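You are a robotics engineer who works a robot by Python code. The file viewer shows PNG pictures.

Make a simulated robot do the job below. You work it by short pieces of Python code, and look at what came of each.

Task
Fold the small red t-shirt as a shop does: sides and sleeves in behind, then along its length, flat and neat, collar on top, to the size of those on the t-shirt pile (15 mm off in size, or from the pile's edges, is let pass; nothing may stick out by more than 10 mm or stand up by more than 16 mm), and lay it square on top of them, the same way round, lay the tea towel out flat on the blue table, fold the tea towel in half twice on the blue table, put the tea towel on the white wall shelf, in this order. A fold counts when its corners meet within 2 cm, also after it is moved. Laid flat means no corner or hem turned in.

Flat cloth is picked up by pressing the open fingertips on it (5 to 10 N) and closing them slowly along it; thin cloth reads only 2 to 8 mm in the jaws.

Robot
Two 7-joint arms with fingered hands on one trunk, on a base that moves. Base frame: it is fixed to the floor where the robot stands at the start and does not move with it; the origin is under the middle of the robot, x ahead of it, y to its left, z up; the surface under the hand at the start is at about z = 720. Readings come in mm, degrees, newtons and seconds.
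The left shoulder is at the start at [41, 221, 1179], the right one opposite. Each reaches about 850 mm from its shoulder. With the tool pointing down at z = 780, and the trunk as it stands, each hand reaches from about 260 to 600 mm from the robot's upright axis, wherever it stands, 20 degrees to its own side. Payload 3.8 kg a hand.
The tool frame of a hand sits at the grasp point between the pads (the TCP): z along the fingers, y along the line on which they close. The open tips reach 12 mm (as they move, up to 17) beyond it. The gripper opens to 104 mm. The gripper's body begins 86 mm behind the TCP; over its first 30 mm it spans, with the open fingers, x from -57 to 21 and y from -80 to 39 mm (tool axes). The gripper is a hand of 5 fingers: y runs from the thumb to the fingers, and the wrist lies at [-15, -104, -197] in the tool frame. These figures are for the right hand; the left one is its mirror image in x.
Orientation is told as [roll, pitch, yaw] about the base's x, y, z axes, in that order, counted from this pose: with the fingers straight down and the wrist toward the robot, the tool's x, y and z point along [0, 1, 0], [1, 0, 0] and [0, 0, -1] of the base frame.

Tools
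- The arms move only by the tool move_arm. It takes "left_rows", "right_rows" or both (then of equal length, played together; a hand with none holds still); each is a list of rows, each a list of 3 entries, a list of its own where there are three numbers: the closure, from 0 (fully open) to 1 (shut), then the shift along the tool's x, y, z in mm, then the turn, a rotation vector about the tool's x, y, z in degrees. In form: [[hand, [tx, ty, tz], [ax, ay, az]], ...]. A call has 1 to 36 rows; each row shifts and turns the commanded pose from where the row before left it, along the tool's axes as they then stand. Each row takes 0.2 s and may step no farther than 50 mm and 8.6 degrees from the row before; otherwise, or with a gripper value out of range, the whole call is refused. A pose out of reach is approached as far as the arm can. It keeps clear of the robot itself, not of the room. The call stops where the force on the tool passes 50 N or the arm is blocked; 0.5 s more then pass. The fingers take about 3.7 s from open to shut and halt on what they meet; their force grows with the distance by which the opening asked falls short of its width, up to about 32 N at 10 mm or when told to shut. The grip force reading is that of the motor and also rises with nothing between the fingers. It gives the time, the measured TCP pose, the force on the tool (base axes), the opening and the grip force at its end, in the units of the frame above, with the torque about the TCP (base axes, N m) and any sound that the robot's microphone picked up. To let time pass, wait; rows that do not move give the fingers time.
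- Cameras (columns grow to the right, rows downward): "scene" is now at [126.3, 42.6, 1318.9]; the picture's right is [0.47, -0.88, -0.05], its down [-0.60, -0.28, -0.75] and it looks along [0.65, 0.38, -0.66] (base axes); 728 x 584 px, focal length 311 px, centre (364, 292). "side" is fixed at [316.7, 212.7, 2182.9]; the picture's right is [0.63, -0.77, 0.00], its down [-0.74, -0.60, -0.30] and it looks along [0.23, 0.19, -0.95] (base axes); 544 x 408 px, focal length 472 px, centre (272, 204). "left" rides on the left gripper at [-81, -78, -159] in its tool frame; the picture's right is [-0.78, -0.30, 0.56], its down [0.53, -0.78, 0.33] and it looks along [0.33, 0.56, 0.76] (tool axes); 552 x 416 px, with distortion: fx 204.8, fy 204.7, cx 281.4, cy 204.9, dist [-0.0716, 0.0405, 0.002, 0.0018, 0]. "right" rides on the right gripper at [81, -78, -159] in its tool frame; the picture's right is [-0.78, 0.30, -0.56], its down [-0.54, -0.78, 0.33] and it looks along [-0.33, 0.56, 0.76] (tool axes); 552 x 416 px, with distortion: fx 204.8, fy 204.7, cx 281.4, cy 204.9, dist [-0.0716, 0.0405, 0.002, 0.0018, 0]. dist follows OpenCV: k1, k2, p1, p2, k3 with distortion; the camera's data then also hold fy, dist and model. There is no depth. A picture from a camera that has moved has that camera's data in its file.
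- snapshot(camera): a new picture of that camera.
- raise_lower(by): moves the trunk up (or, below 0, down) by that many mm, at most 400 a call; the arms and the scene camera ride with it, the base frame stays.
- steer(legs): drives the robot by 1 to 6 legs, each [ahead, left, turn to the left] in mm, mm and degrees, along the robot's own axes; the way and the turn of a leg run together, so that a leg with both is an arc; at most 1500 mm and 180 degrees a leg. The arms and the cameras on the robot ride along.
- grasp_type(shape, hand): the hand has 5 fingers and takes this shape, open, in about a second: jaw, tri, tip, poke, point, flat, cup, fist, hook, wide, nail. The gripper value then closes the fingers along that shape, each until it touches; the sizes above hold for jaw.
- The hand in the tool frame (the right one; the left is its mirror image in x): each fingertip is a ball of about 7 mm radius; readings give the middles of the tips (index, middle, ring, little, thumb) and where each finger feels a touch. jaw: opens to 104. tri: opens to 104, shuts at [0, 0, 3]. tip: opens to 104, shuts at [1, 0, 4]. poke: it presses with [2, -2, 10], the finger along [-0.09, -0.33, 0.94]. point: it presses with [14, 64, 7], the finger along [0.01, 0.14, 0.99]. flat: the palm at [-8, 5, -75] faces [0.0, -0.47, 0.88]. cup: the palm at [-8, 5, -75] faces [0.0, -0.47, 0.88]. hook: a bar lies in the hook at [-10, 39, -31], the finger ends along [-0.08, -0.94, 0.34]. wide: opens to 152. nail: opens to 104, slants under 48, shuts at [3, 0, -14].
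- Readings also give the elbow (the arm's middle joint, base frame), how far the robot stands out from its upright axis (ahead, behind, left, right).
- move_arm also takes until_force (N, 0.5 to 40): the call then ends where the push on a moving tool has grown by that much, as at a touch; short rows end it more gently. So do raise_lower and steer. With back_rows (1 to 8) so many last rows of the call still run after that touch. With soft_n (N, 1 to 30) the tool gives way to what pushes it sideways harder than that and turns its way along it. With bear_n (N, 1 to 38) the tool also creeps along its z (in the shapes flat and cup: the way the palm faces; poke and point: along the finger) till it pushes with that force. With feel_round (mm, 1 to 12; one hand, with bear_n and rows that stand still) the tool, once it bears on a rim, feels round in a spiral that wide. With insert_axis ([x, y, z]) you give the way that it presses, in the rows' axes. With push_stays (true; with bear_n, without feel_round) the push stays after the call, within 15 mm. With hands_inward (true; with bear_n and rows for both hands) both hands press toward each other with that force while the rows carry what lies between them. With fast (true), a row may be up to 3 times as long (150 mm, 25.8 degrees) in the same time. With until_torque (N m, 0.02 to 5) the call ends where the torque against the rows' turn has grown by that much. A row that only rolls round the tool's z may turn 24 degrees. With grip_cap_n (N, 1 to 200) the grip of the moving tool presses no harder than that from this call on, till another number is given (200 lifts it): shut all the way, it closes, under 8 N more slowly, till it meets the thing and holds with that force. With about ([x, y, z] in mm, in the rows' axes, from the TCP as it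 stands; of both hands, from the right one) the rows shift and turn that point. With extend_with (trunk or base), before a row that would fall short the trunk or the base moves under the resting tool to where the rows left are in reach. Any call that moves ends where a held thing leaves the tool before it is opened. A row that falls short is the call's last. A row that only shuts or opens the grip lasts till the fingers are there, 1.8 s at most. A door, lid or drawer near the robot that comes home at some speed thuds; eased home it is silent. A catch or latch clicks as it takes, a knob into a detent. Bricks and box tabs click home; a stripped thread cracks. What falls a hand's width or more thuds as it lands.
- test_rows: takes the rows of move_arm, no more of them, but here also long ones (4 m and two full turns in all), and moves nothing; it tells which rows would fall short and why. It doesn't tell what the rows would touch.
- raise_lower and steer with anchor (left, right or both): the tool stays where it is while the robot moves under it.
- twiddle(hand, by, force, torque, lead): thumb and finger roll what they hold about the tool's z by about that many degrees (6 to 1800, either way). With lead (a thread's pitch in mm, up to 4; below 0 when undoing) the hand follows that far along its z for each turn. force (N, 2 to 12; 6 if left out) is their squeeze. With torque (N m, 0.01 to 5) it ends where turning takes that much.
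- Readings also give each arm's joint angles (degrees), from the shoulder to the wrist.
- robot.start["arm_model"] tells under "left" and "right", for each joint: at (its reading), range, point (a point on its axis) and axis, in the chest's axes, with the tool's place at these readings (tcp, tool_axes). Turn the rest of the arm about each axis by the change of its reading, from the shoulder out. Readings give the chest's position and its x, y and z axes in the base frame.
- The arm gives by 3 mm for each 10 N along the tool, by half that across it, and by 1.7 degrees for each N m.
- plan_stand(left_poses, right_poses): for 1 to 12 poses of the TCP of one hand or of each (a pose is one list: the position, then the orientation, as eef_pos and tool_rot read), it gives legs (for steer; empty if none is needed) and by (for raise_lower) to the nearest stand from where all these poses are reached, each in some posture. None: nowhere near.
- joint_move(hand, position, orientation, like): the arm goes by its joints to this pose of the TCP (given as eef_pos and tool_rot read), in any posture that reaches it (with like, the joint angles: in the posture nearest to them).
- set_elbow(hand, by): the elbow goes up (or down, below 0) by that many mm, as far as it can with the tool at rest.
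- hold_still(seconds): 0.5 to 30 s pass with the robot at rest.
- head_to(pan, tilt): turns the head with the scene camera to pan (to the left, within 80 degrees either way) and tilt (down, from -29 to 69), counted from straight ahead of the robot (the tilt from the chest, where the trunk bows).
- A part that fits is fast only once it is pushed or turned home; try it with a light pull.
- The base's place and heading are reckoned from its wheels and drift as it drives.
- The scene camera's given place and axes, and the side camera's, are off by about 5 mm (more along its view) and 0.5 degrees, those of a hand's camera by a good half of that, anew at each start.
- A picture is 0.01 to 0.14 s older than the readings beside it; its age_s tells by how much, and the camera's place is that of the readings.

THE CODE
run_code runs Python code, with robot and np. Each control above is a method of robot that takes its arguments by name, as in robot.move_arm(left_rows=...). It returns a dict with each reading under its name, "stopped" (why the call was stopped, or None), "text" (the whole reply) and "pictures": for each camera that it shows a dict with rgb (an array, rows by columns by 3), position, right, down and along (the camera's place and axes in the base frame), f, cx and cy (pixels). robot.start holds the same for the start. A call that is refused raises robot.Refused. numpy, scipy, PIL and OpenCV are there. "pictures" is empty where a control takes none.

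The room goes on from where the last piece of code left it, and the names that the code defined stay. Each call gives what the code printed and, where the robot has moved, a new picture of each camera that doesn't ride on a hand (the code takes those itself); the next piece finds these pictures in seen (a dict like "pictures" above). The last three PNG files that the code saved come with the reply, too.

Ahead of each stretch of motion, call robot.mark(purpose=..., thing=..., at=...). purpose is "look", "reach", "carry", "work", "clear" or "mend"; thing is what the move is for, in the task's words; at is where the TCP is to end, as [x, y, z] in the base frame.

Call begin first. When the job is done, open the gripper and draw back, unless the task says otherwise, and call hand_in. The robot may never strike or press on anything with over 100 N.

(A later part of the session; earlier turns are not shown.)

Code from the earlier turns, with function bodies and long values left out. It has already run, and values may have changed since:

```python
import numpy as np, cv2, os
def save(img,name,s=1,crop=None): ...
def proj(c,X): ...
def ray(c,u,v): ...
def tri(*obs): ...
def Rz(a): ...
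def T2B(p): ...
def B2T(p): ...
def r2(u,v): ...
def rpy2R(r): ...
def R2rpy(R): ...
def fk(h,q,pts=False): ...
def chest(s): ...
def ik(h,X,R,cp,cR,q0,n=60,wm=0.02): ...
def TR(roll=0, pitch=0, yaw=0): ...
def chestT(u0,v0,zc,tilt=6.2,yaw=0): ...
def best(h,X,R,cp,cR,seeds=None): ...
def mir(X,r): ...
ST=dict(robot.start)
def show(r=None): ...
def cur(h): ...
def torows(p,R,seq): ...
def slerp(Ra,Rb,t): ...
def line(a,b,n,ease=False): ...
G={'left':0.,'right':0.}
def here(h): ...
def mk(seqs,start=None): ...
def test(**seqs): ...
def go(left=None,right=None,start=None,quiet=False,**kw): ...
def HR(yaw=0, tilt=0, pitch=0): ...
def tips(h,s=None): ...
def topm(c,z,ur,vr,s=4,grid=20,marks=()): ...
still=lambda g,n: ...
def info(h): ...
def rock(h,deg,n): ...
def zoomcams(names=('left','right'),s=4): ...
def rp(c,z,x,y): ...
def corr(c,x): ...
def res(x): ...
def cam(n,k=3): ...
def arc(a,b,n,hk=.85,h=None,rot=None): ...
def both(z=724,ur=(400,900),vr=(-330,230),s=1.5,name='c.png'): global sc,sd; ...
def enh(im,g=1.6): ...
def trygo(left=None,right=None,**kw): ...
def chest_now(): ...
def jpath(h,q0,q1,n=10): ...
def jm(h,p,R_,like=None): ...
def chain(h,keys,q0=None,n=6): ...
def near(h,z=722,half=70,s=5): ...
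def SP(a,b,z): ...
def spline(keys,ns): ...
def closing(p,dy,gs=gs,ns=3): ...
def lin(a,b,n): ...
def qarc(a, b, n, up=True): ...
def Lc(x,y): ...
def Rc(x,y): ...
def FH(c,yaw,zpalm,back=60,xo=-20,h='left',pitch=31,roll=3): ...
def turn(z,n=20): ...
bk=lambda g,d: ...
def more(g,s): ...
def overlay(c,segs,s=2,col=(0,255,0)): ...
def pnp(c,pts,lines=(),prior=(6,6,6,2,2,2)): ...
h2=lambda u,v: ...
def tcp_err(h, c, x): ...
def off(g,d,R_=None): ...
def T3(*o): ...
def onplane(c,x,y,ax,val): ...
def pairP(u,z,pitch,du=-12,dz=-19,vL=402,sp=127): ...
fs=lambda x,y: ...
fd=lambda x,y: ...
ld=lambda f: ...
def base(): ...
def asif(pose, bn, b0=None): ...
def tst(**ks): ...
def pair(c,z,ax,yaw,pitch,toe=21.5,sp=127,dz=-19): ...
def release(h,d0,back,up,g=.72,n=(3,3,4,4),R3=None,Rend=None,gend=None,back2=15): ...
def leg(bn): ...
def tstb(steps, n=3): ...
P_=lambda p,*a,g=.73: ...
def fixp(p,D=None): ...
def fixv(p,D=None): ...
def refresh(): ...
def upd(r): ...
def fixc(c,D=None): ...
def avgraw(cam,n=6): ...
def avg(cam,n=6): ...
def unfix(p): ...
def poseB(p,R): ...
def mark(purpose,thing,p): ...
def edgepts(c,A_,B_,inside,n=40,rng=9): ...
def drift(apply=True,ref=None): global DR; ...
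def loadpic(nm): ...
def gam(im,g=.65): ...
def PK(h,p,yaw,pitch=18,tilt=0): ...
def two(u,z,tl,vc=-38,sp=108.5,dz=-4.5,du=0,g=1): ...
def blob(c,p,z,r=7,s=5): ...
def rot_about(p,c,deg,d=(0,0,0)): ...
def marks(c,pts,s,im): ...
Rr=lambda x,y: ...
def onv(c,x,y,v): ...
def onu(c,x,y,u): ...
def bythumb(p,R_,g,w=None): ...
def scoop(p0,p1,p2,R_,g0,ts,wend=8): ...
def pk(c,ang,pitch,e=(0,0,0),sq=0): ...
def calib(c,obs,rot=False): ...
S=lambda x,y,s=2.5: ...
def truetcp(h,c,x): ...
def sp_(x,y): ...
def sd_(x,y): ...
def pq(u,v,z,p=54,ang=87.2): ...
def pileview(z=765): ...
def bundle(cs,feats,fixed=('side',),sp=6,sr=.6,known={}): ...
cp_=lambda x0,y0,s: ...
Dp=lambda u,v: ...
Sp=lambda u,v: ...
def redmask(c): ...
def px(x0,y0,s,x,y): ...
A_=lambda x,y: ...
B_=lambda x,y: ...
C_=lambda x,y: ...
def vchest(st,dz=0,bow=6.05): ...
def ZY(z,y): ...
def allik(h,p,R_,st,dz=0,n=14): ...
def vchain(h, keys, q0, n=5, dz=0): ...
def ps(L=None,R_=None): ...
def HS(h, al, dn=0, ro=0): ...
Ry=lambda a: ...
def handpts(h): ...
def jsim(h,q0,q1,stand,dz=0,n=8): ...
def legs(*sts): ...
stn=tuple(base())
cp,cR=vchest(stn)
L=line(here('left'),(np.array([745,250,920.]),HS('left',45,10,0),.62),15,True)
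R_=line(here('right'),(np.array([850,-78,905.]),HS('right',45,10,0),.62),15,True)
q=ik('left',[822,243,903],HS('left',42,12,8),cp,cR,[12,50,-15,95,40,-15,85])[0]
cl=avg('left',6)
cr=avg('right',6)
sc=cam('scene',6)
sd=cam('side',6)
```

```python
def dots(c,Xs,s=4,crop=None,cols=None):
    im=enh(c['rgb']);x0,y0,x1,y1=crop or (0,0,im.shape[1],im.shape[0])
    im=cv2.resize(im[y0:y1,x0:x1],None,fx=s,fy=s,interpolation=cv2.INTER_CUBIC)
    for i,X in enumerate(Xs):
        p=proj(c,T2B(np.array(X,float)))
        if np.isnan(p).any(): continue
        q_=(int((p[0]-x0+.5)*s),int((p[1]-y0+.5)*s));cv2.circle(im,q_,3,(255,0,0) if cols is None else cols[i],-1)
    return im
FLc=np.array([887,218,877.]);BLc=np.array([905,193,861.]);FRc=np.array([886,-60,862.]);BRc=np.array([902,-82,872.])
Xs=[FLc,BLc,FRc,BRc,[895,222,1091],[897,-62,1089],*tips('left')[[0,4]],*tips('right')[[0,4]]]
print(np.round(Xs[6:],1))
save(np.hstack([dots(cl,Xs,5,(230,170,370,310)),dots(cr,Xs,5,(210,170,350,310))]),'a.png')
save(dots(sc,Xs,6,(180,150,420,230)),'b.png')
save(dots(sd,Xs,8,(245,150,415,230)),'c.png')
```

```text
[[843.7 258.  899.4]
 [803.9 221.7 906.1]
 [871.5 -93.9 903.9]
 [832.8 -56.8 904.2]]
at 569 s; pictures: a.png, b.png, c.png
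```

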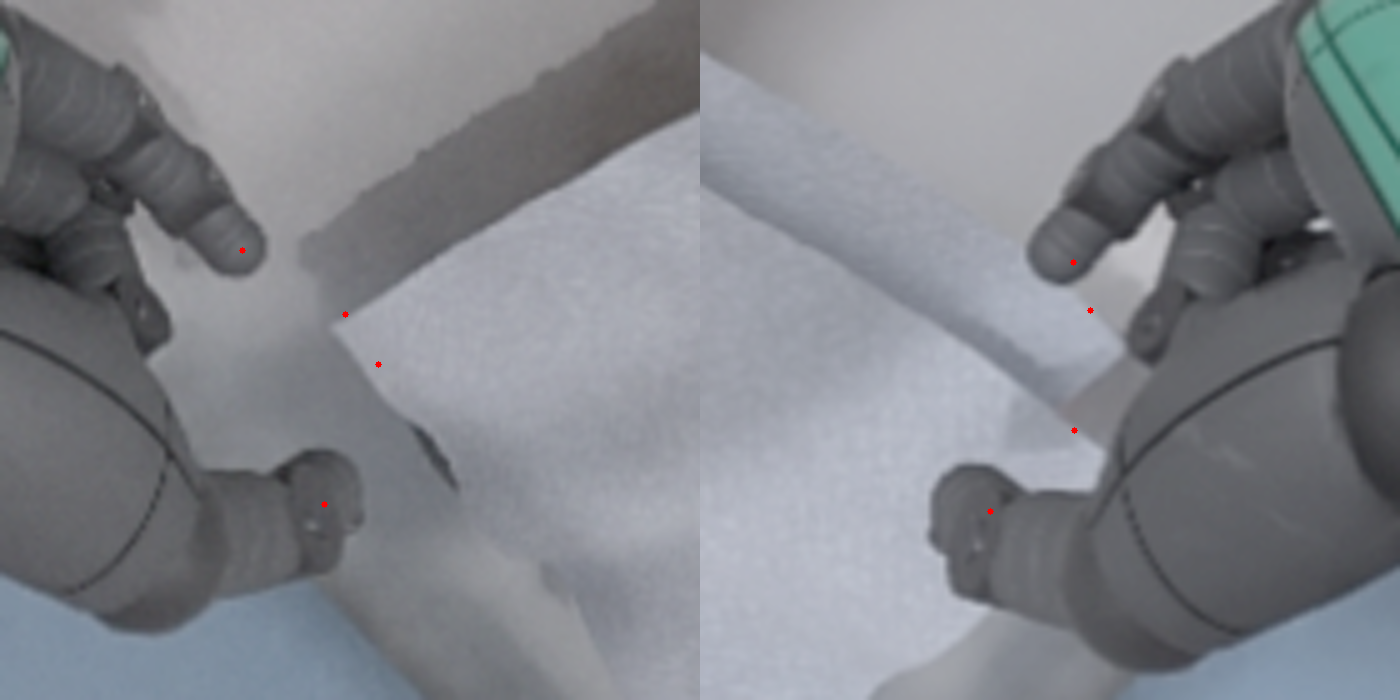

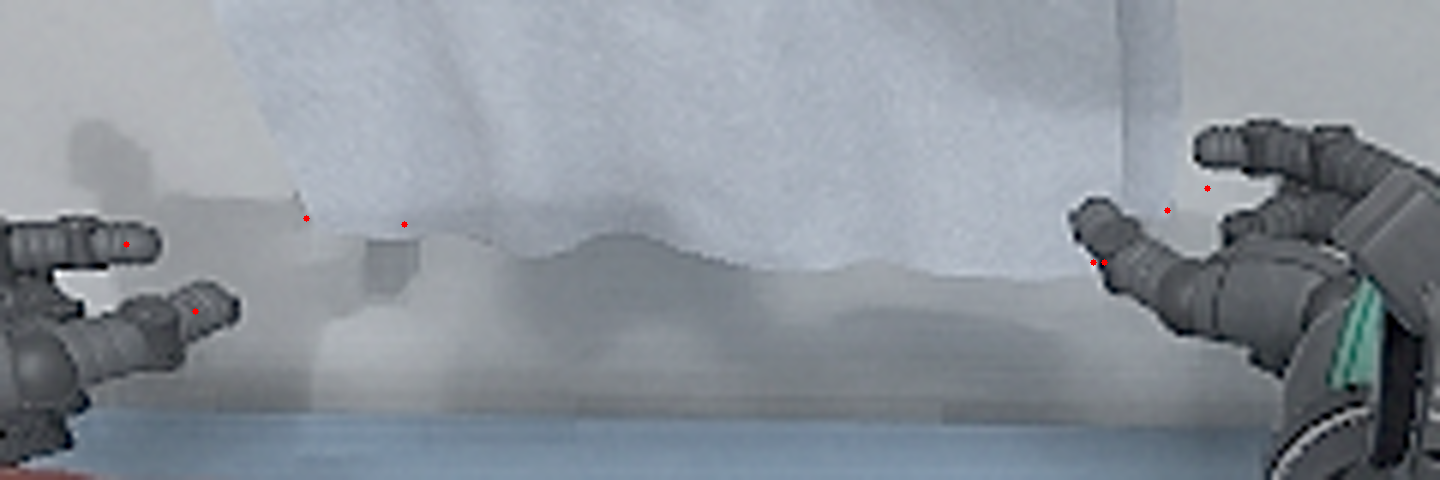

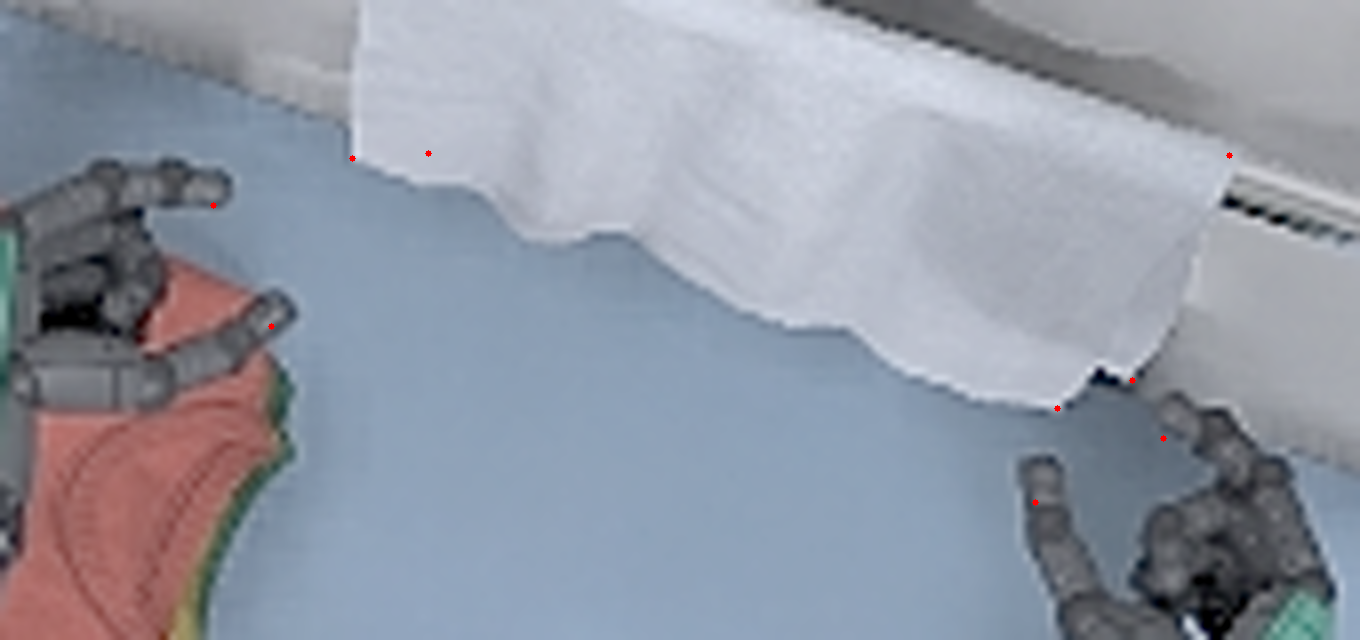

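```python
A_=lambda x,y:(sc,*px(180,150,6,x,y));C_=lambda x,y:(sd,*px(245,150,8,x,y));Lc=lambda x,y:(cl,*px(230,170,5,x,y));Rc=lambda x,y:(cr,*px(210,170,5,x-700,y))
M={}
for n,o in dict(li=[A_(141,243),C_(214,187)],lt=[A_(220,303),C_(277,311)],ri=[A_(1215,147),C_(1177,410)],rt=[A_(1093,220),C_(1041,475)],FL=[A_(312,232),C_(353,158)],FR=[A_(1122,275),C_(1055,409)],BR=[A_(1178,210),C_(1130,382)]).items():
    X,e=tri(*o);M[n]=B2T(X);print(n,M[n].round(1),e)
dl=(M['li']+M['lt'])/2-tips('left')[[0,4]].mean(0);dr=(M['ri']+M['rt'])/2-tips('right')[[0,4]].mean(0);print('offsets',dl.round(1),dr.round(1))
def shifted(c,d): c=dict(c);c['position']=np.array(c['position'])+T2B(d);return c
cl_=shifted(cl,dl);cr_=shifted(cr,dr)
print('FL',[ (B2T(X).round(1),e) for X,e in [tri(A_(312,232),C_(353,158),(cl_,*px(230,170,5,333,327)))]])
print('BR',[ (B2T(X).round(1),e) for X,e in [tri(A_(1178,210),C_(1130,382),(cr_,*px(210,170,5,425,352)))]])
# front right edge: rays of the hand camera cut with the scene camera's edge plane
def planecut(c1,a,b,c2,p):
    o,d1=ray(c1,*a);_,d2=ray(c1,*b);n=np.cross(d1,d2);o2,d=ray(c2,*p);return B2T(o2+d*((o-o2)@n)/(d@n))
for p in ((10,188),(150,270),(280,352),(360,412),(400,448)):
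    print('front edge',planecut(sc,px(180,150,6,1118,10),px(180,150,6,1124,200),cr_,px(210,170,5,*p)).round(1),'u886',onu(cr_,*px(210,170,5,*p),886).round(1))
for p in ((10,60),(170,155),(320,250),(425,352)):
    print('back edge',planecut(sc,px(180,150,6,1178,10),px(180,150,6,1180,200),cr_,px(210,170,5,*p)).round(1),'u902',onu(cr_,*px(210,170,5,*p),902).round(1))
```

```text
li [853.8 260.3 891.6] [0.8, 0.8]
lt [813.4 220.6 900. ] [1.9, 1.9]
ri [879.7 -95.5 913.4] [0.9, 0.9]
rt [839.5 -55.9 915. ] [0.9, 0.9]
FL [889.7 218.7 869.5] [0.6, 0.6]
FR [889.5 -63.3 852.9] [3.0, 3.0]
BR [901.2 -83.8 872.2] [2.2, 2.2]
offsets [ 9.8  0.6 -6.9] [ 7.4 -0.3 10.1]
FL [(array([890.4, 219.2, 868.8]), [0.5, 0.9, 0.5])]
BR [(array([900.2, -83. , 873.1]), [2.9, 1.6, 1.4])]
front edge [876.7 -63.5 980.1] u886 [886.  -60.2 977.8]
front edge [881.6 -64.6 947.6] u886 [886.  -63.1 945.8]
front edge [883.3 -65.8 912.3] u886 [886.  -65.  910.7]
front edge [878.6 -66.8 889.9] u886 [886.  -64.4 884.3]
front edge [872.6 -67.3 879.9] u886 [886.  -62.9 868.7]
back edge [879.6 -81.1 994.3] u902 [902.  -75.7 990.7]
back edge [891.6 -82.8 957.2] u902 [902.  -80.5 953.6]
back edge [901.2 -84.9 912.6] u902 [902.  -84.7 912.2]
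back edge [880.3 -85.9 887.6] u902 [902.  -81.2 871.1]
at 569 s; pictures: none, as the robot has not moved
```

```python
OFF={'left':np.array([10,.5,-7]),'right':np.array([7.4,-.3,10])}
def byindex(h,p,R_,g):
    w=104*(1-g);return (np.array(p,float)-OFF[h]-R_@np.array([0,7+w/2,2.4]),R_,g)
RL=HS('left',42,12,8);RR=HS('right',42,10,0)
L=spline([here('left'),byindex('left',[890,243,887],RL,.66),byindex('left',[905,217,886],RL,.70)],[5,6])
R_=spline([here('right'),byindex('right',[884,-78,905],RR,.66),byindex('right',[904,-76,902],RR,.70),byindex('right',[906,-66,899],RR,.70)],[4,4,3])
mark('reach','tea towel',[878,-47,872])
trygo(L,R_)
def pinchview():
    global cl,cr,sc,sd
    cl=avg('left',5);cr=avg('right',5);sc=cam('scene',5);sd=cam('side',5)
    save(np.hstack([dots(cl,[],5,(220,160,360,310)),dots(cr,[],5,(200,160,340,310))]),'a.png')
    save(dots(sc,[],6,(190,140,430,230)),'b.png');save(dots(sd,[],8,(255,140,425,230)),'c.png')
pinchview()
```

```text
t 571.3 stopped None
  left T [877.3 202.8 896. ] rpyT [-77.7   8.1  43.7] F [ 0.3 -2.7  1.3] w 32.4 gf 0.1 q [ 20.  31. -13.  86.  40. -18.  82.] elb [342. 304. 944.]
  right T [880.1 -52.2 889.5] rpyT [ 79.8  -0.1 -41.7] F [-0.2  0.5  0.2] w 30.4 gf 0.0 q [ 25.   2. -29.  79. -44. -22. 139.] elb [ 379. -281.  913.]
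at 571 s; pictures: scene, side, a.png, b.png, c.png
```

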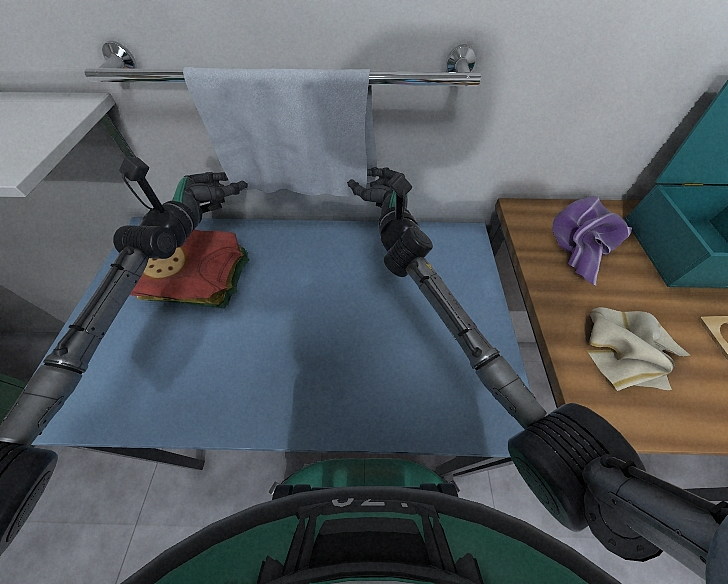

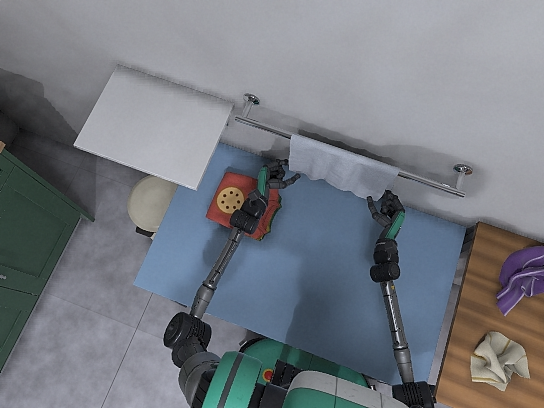

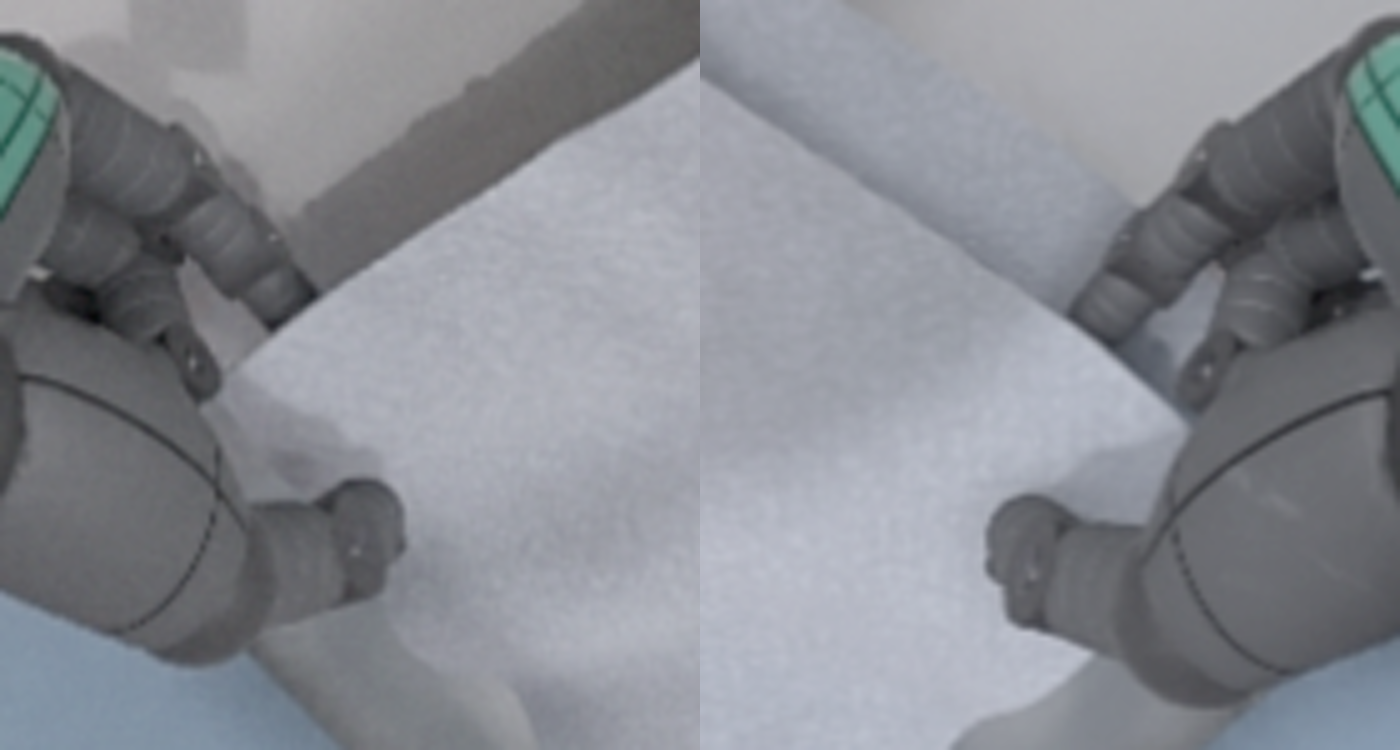

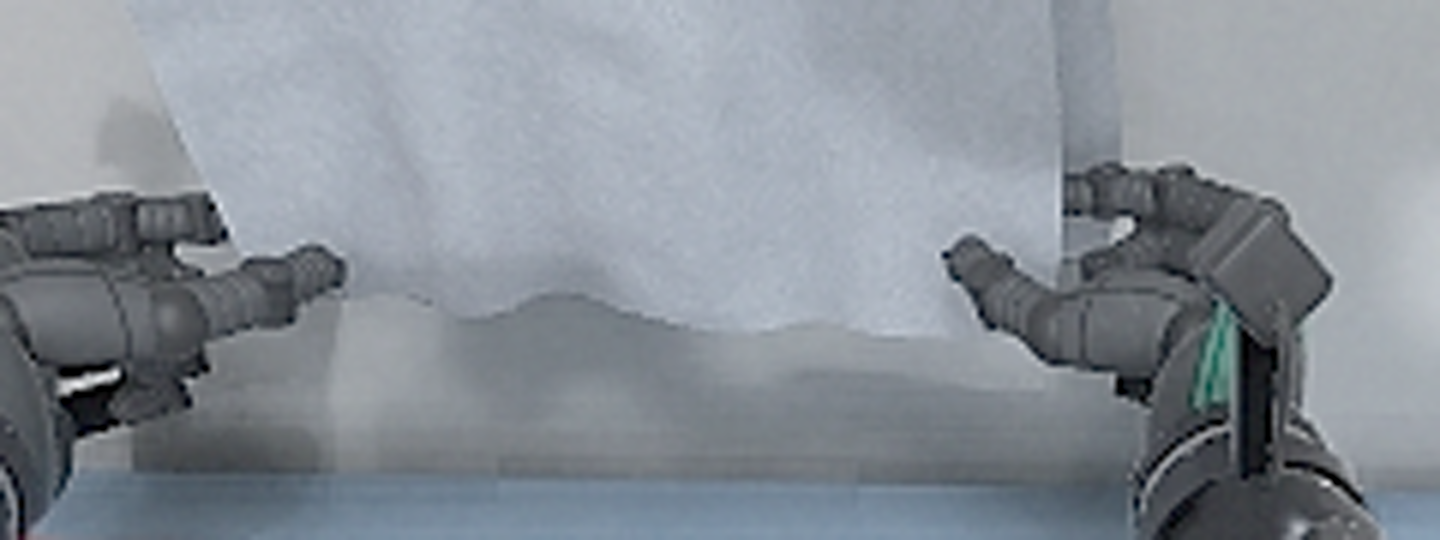

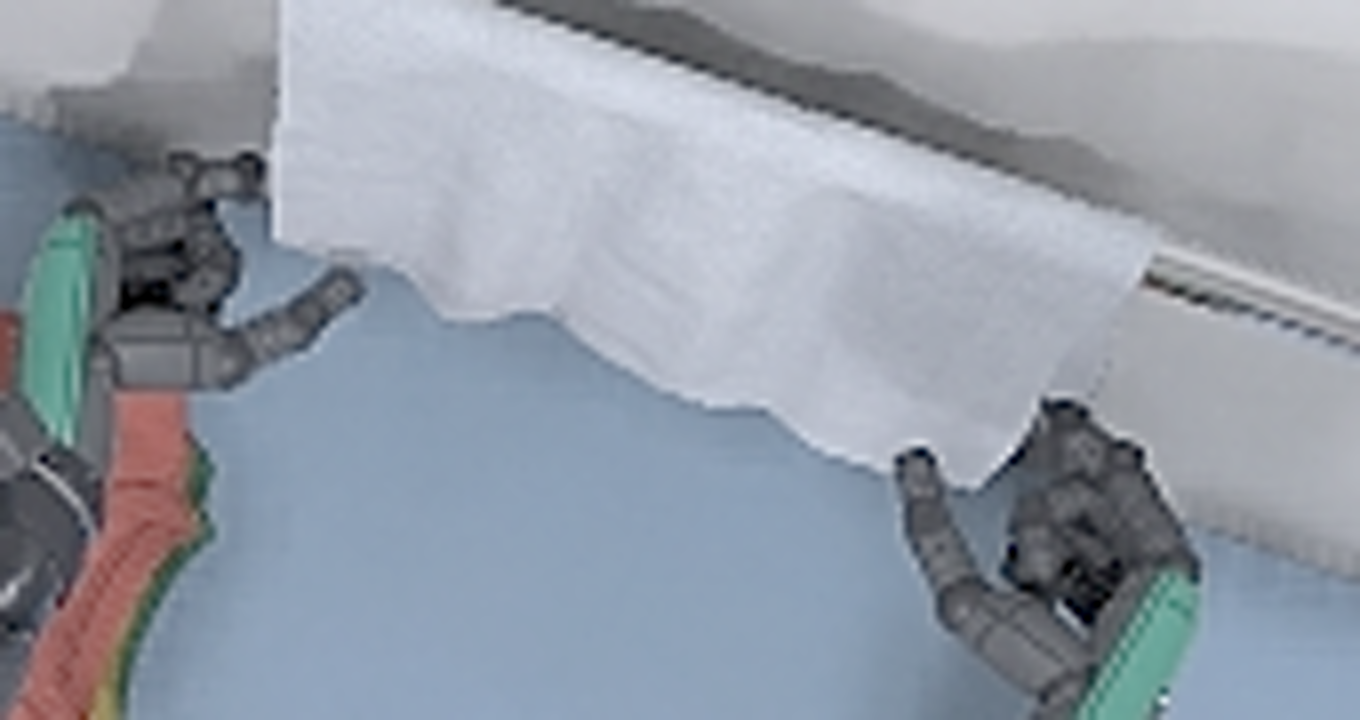

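```python
a=here('left');b=here('right')
La=(np.array([886.5,201,887])-OFF['left'],RL,.72);Rb=(np.array([885,-47,881])-OFF['right'],RR,.72)
gs2=[.78,.84,.9,.95,1,1,1,1]
L=line(a,La,4,True)+[(La[0],RL,g) for g in gs2];R_=line(b,Rb,4,True)+[(Rb[0],RR,g) for g in gs2]
mark('reach','tea towel',Rb[0])
go(L,R_);info('left');info('right');pinchview()
```

```text
t 575.5 stopped None
  left T [876.4 200.  894. ] rpyT [-78.    7.7  43.7] F [ 0.5 -2.9  1.3] w 6.2 gf 31.7 q [ 20.  31. -13.  85.  40. -17.  82.] elb [341. 302. 942.]
  right T [877.9 -47.4 871. ] rpyT [ 79.8   0.  -41.7] F [-0.4  0.7  0.1] w 5.9 gf 32.0 q [ 23.  -1. -26.  76. -50. -18. 141.] elb [ 372. -266.  911.]
  left Ftool [-1.5 -1.8  2.2] Mtool [-0.407  0.157 -0.175] tips [[-0.8, 6.8, 2.7], [-1.2, -6.1, 0.6]] tipz [893.3 895.9] touch None
  right Ftool [ 0.1 -0.7  0.2] Mtool [-0.138 -0.022  0.026] tips [[0.2, 8.1, 3.5], [1.1, -5.7, 1.6]] tipz [870.6 871.8] touch None
at 577 s; pictures: scene, side, a.png, b.png, c.png
```

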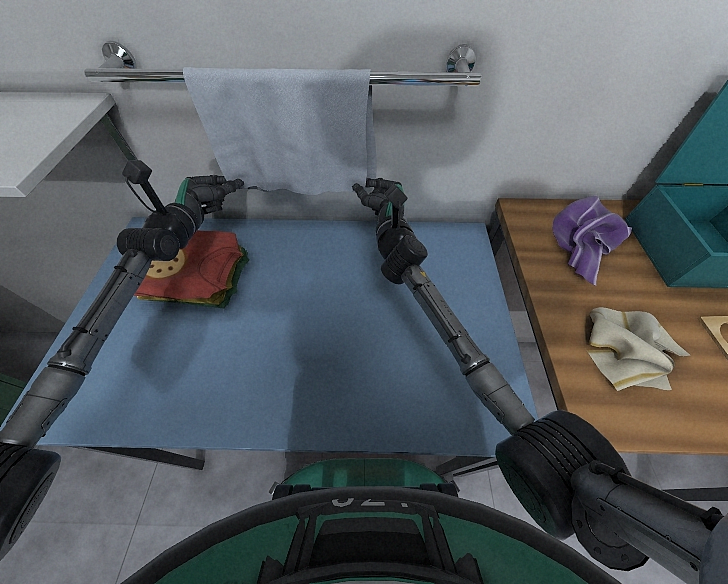

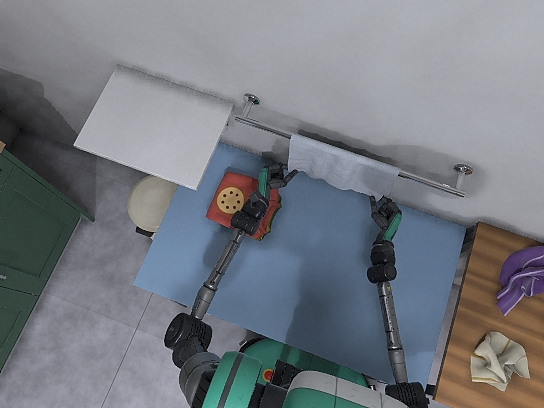

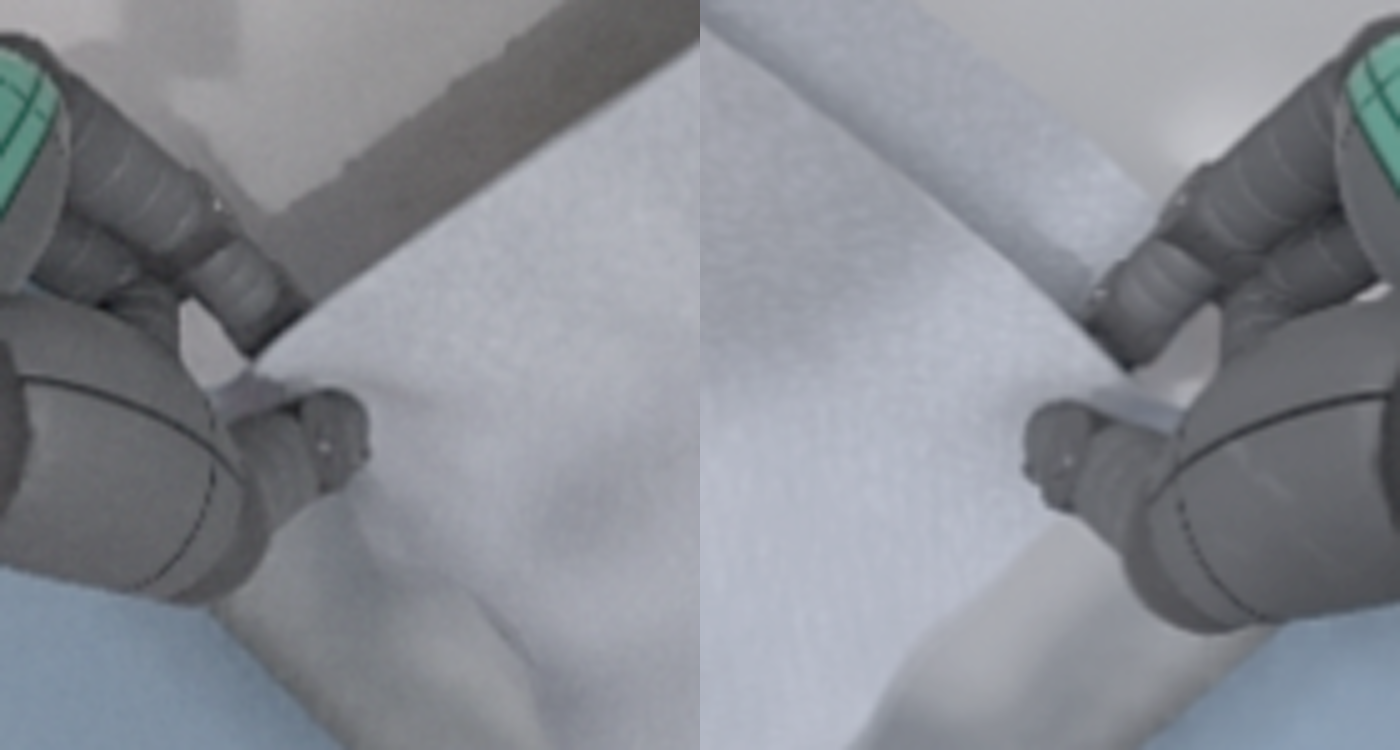

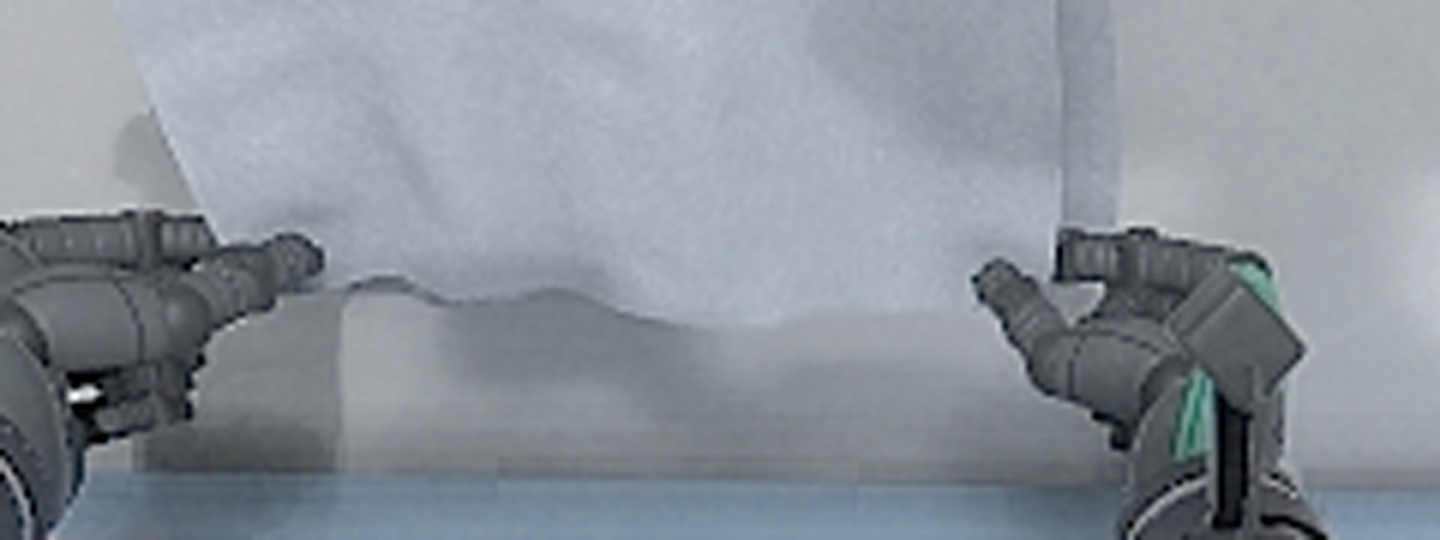

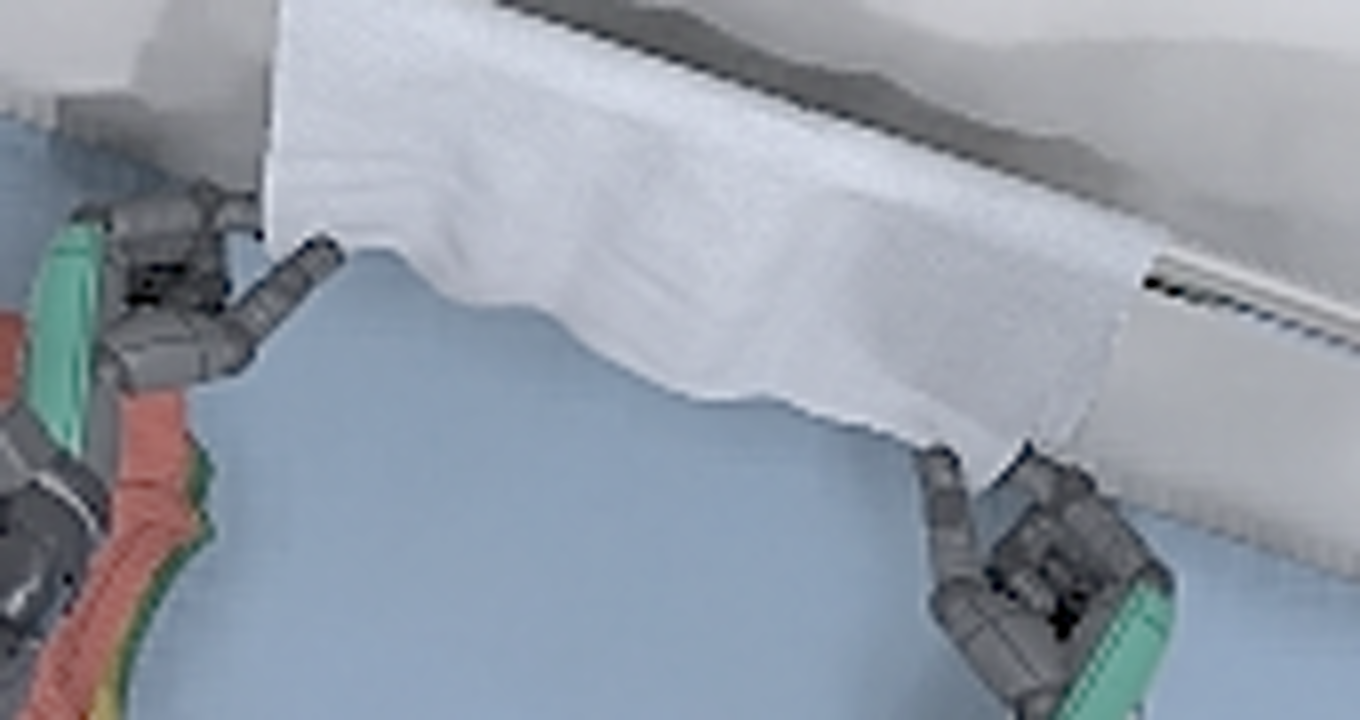

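```python
def both2(u,vc,z,o,sp=249,dz=-15,g=1):
    return (np.array([u,vc+sp/2,z-dz/2]),HS('left',*o),g),(np.array([u+2,vc-sp/2,z+dz/2]),HS('right',*o),g)
K=[both2(800,68,905,(44,10,18),dz=-22),both2(745,50,990,(45,8,35),dz=-20),both2(715,20,1130,(45,-5,45)),both2(705,0,1300,(45,-20,50)),both2(700,-20,1490,(45,-35,50)),both2(865,-60,1185,(45,0,65))]
print(tst(left=[k[0] for k in K],right=[k[1] for k in K]))
L=spline([here('left')]+[k[0] for k in K[:3]],[5,5,6]);R_=spline([here('right')]+[k[1] for k in K[:3]],[5,5,6])
print('left hand max v near shelf',max((p+handpts('left')@R.T)[:,1].max() for p,R,g in L))
mark('carry','tea towel',[430,-184,745])
trygo(L,R_,until_force=None) if False else trygo(L,R_)
cl=avg('left',3);cr=avg('right',3);save(np.hstack([enh(cl['rgb']),enh(cr['rgb'])]),'a.png',1.5)
```

```text
every row is in reach
left hand max v near shelf 282.5729453830169
t 584.4 stopped None
  left T [ 714.9  145.6 1137.4] rpyT [-97.1  44.6  39.9] F [ 0.6 -3.3  1.4] w 5.9 gf 32.1 q [ 15.  18.  12. 140.  37. -80. 128.] elb [323. 256. 915.]
  right T [ 715.7 -104.3 1121.5] rpyT [ 97.2  44.7 -40.1] F [0.  0.6 0.1] w 5.1 gf 32.1 q [ 21.  12. -24. 140.   2. -80. 148.] elb [ 363. -331.  911.]
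at 584 s; pictures: scene, side, a.png
```

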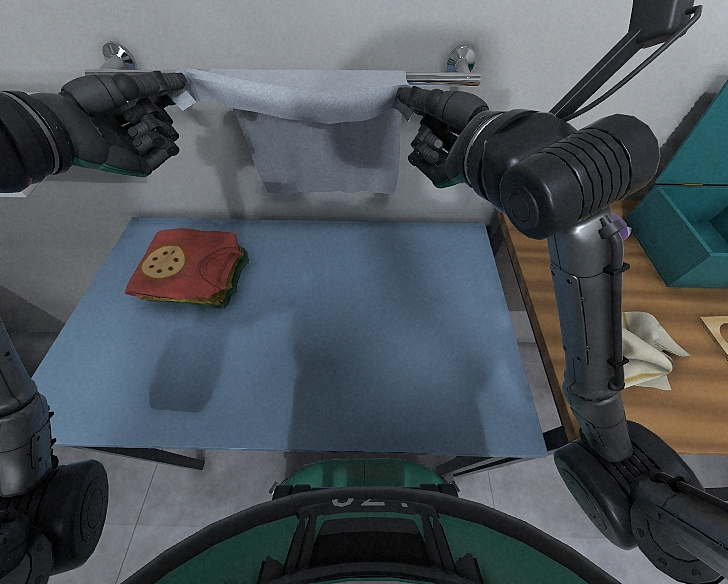

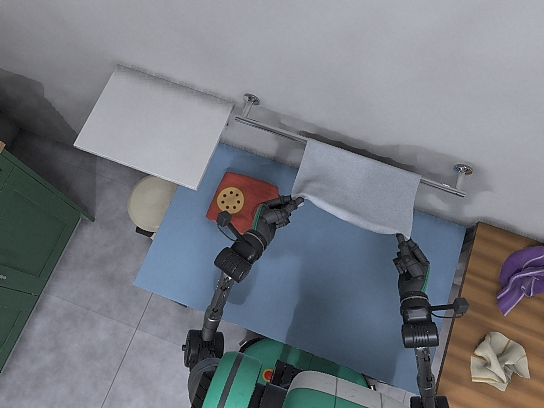

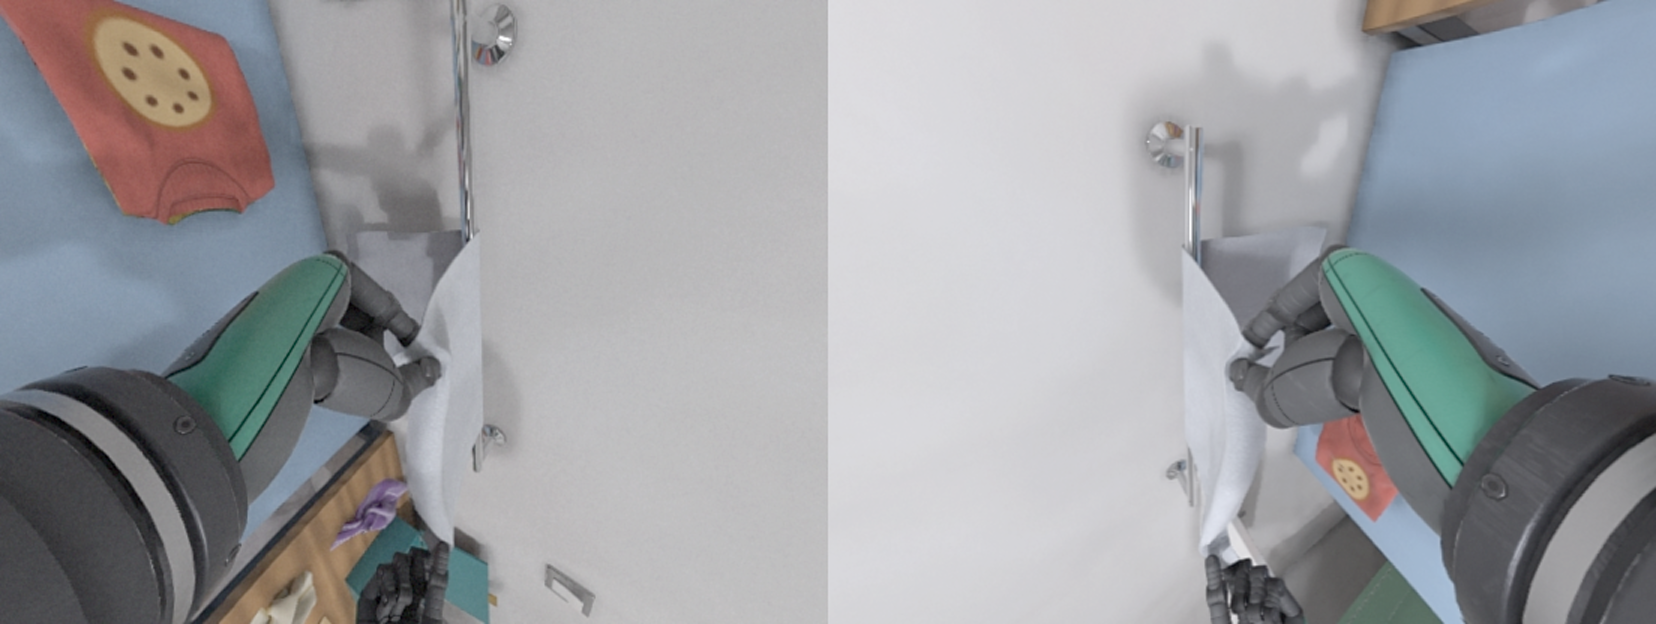

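```python
K=[both2(708,-10,1300,(45,-20,52),sp=253),both2(700,-45,1495,(45,-35,55),sp=254)]
L=spline([here('left')]+[k[0] for k in K],[6,9]);R_=spline([here('right')]+[k[1] for k in K],[6,9])
trygo(L,R_)
cl=avg('left',1);cr=avg('right',1);save(np.hstack([enh(cl['rgb']),enh(cr['rgb'])]),'a.png',1.5)
```

```text
t 587.9 stopped None
  left T [ 700.8   81.9 1502.5] rpyT [-140.8   42.     5.6] F [ 0.4 -4.1  1.8] w 5.5 gf 32.1 q [ 79.  13.  -4. 119.  36. -92. 165.] elb [ 534.  224. 1128.]
  right T [ 700.8 -171.8 1487.9] rpyT [140.8  41.9  -5.5] F [-0.3  1.6 -0.4] w 5.1 gf 32.0 q [ 76.   3.  -4. 122.  25. -96. 162.] elb [ 546. -294. 1112.]
at 588 s; pictures: scene, side, a.png
```

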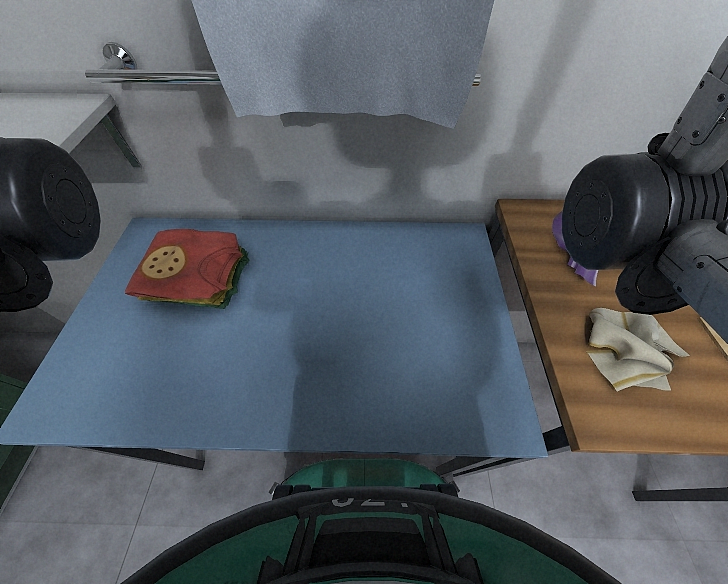

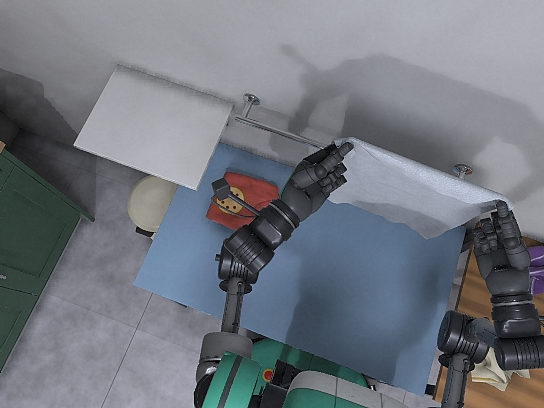

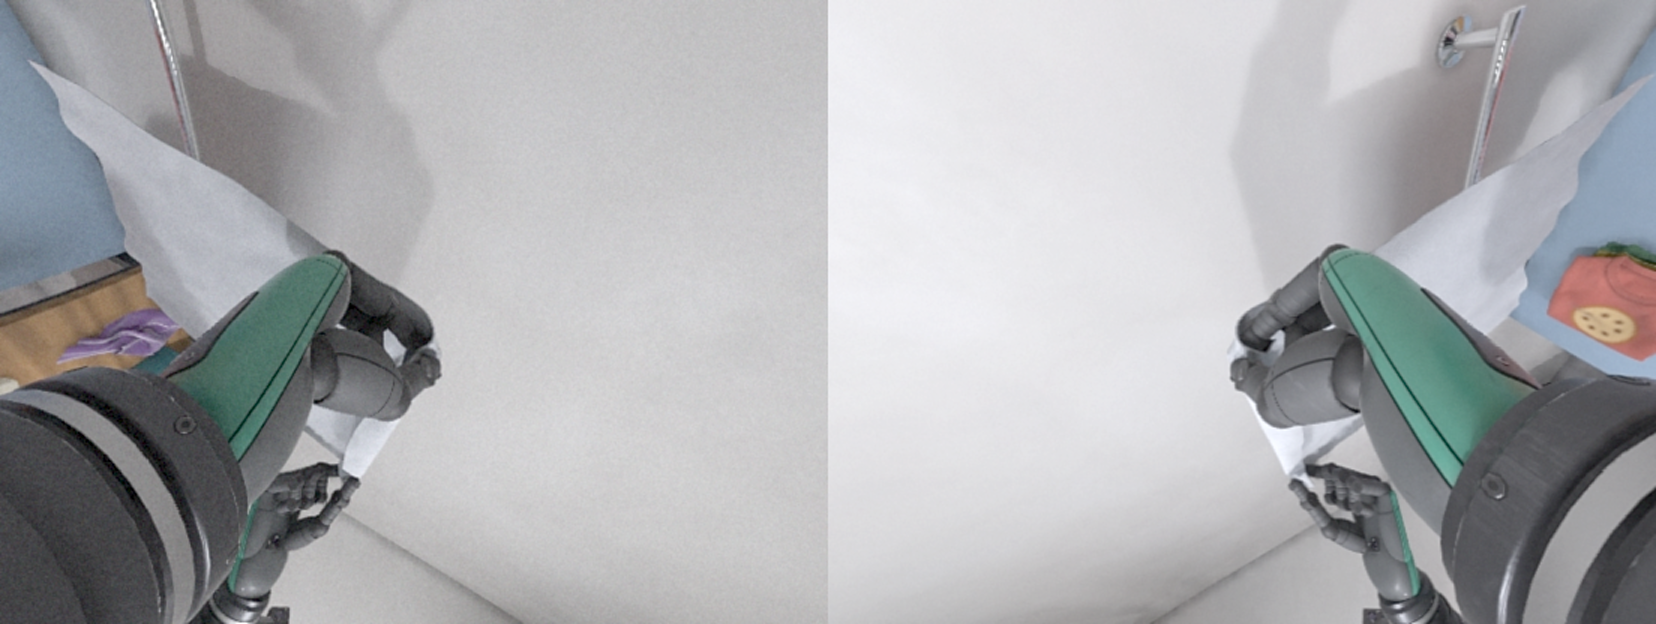

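```python
import time
time.sleep(2)
cl=avg('left',4);cr=avg('right',4);sc=cam('scene',4);sd=cam('side',4)
save(dots(sc,[],4,(180,0,520,160)),'a.png');save(dots(sd,[],6,(310,120,530,260)),'b.png')
save(np.hstack([dots(cl,[],5,(0,0,140,200)),dots(cr,[],5,(412,0,552,220))[:1000]]),'c.png')
```

```text
at 591 s; pictures: a.png, b.png, c.png
```

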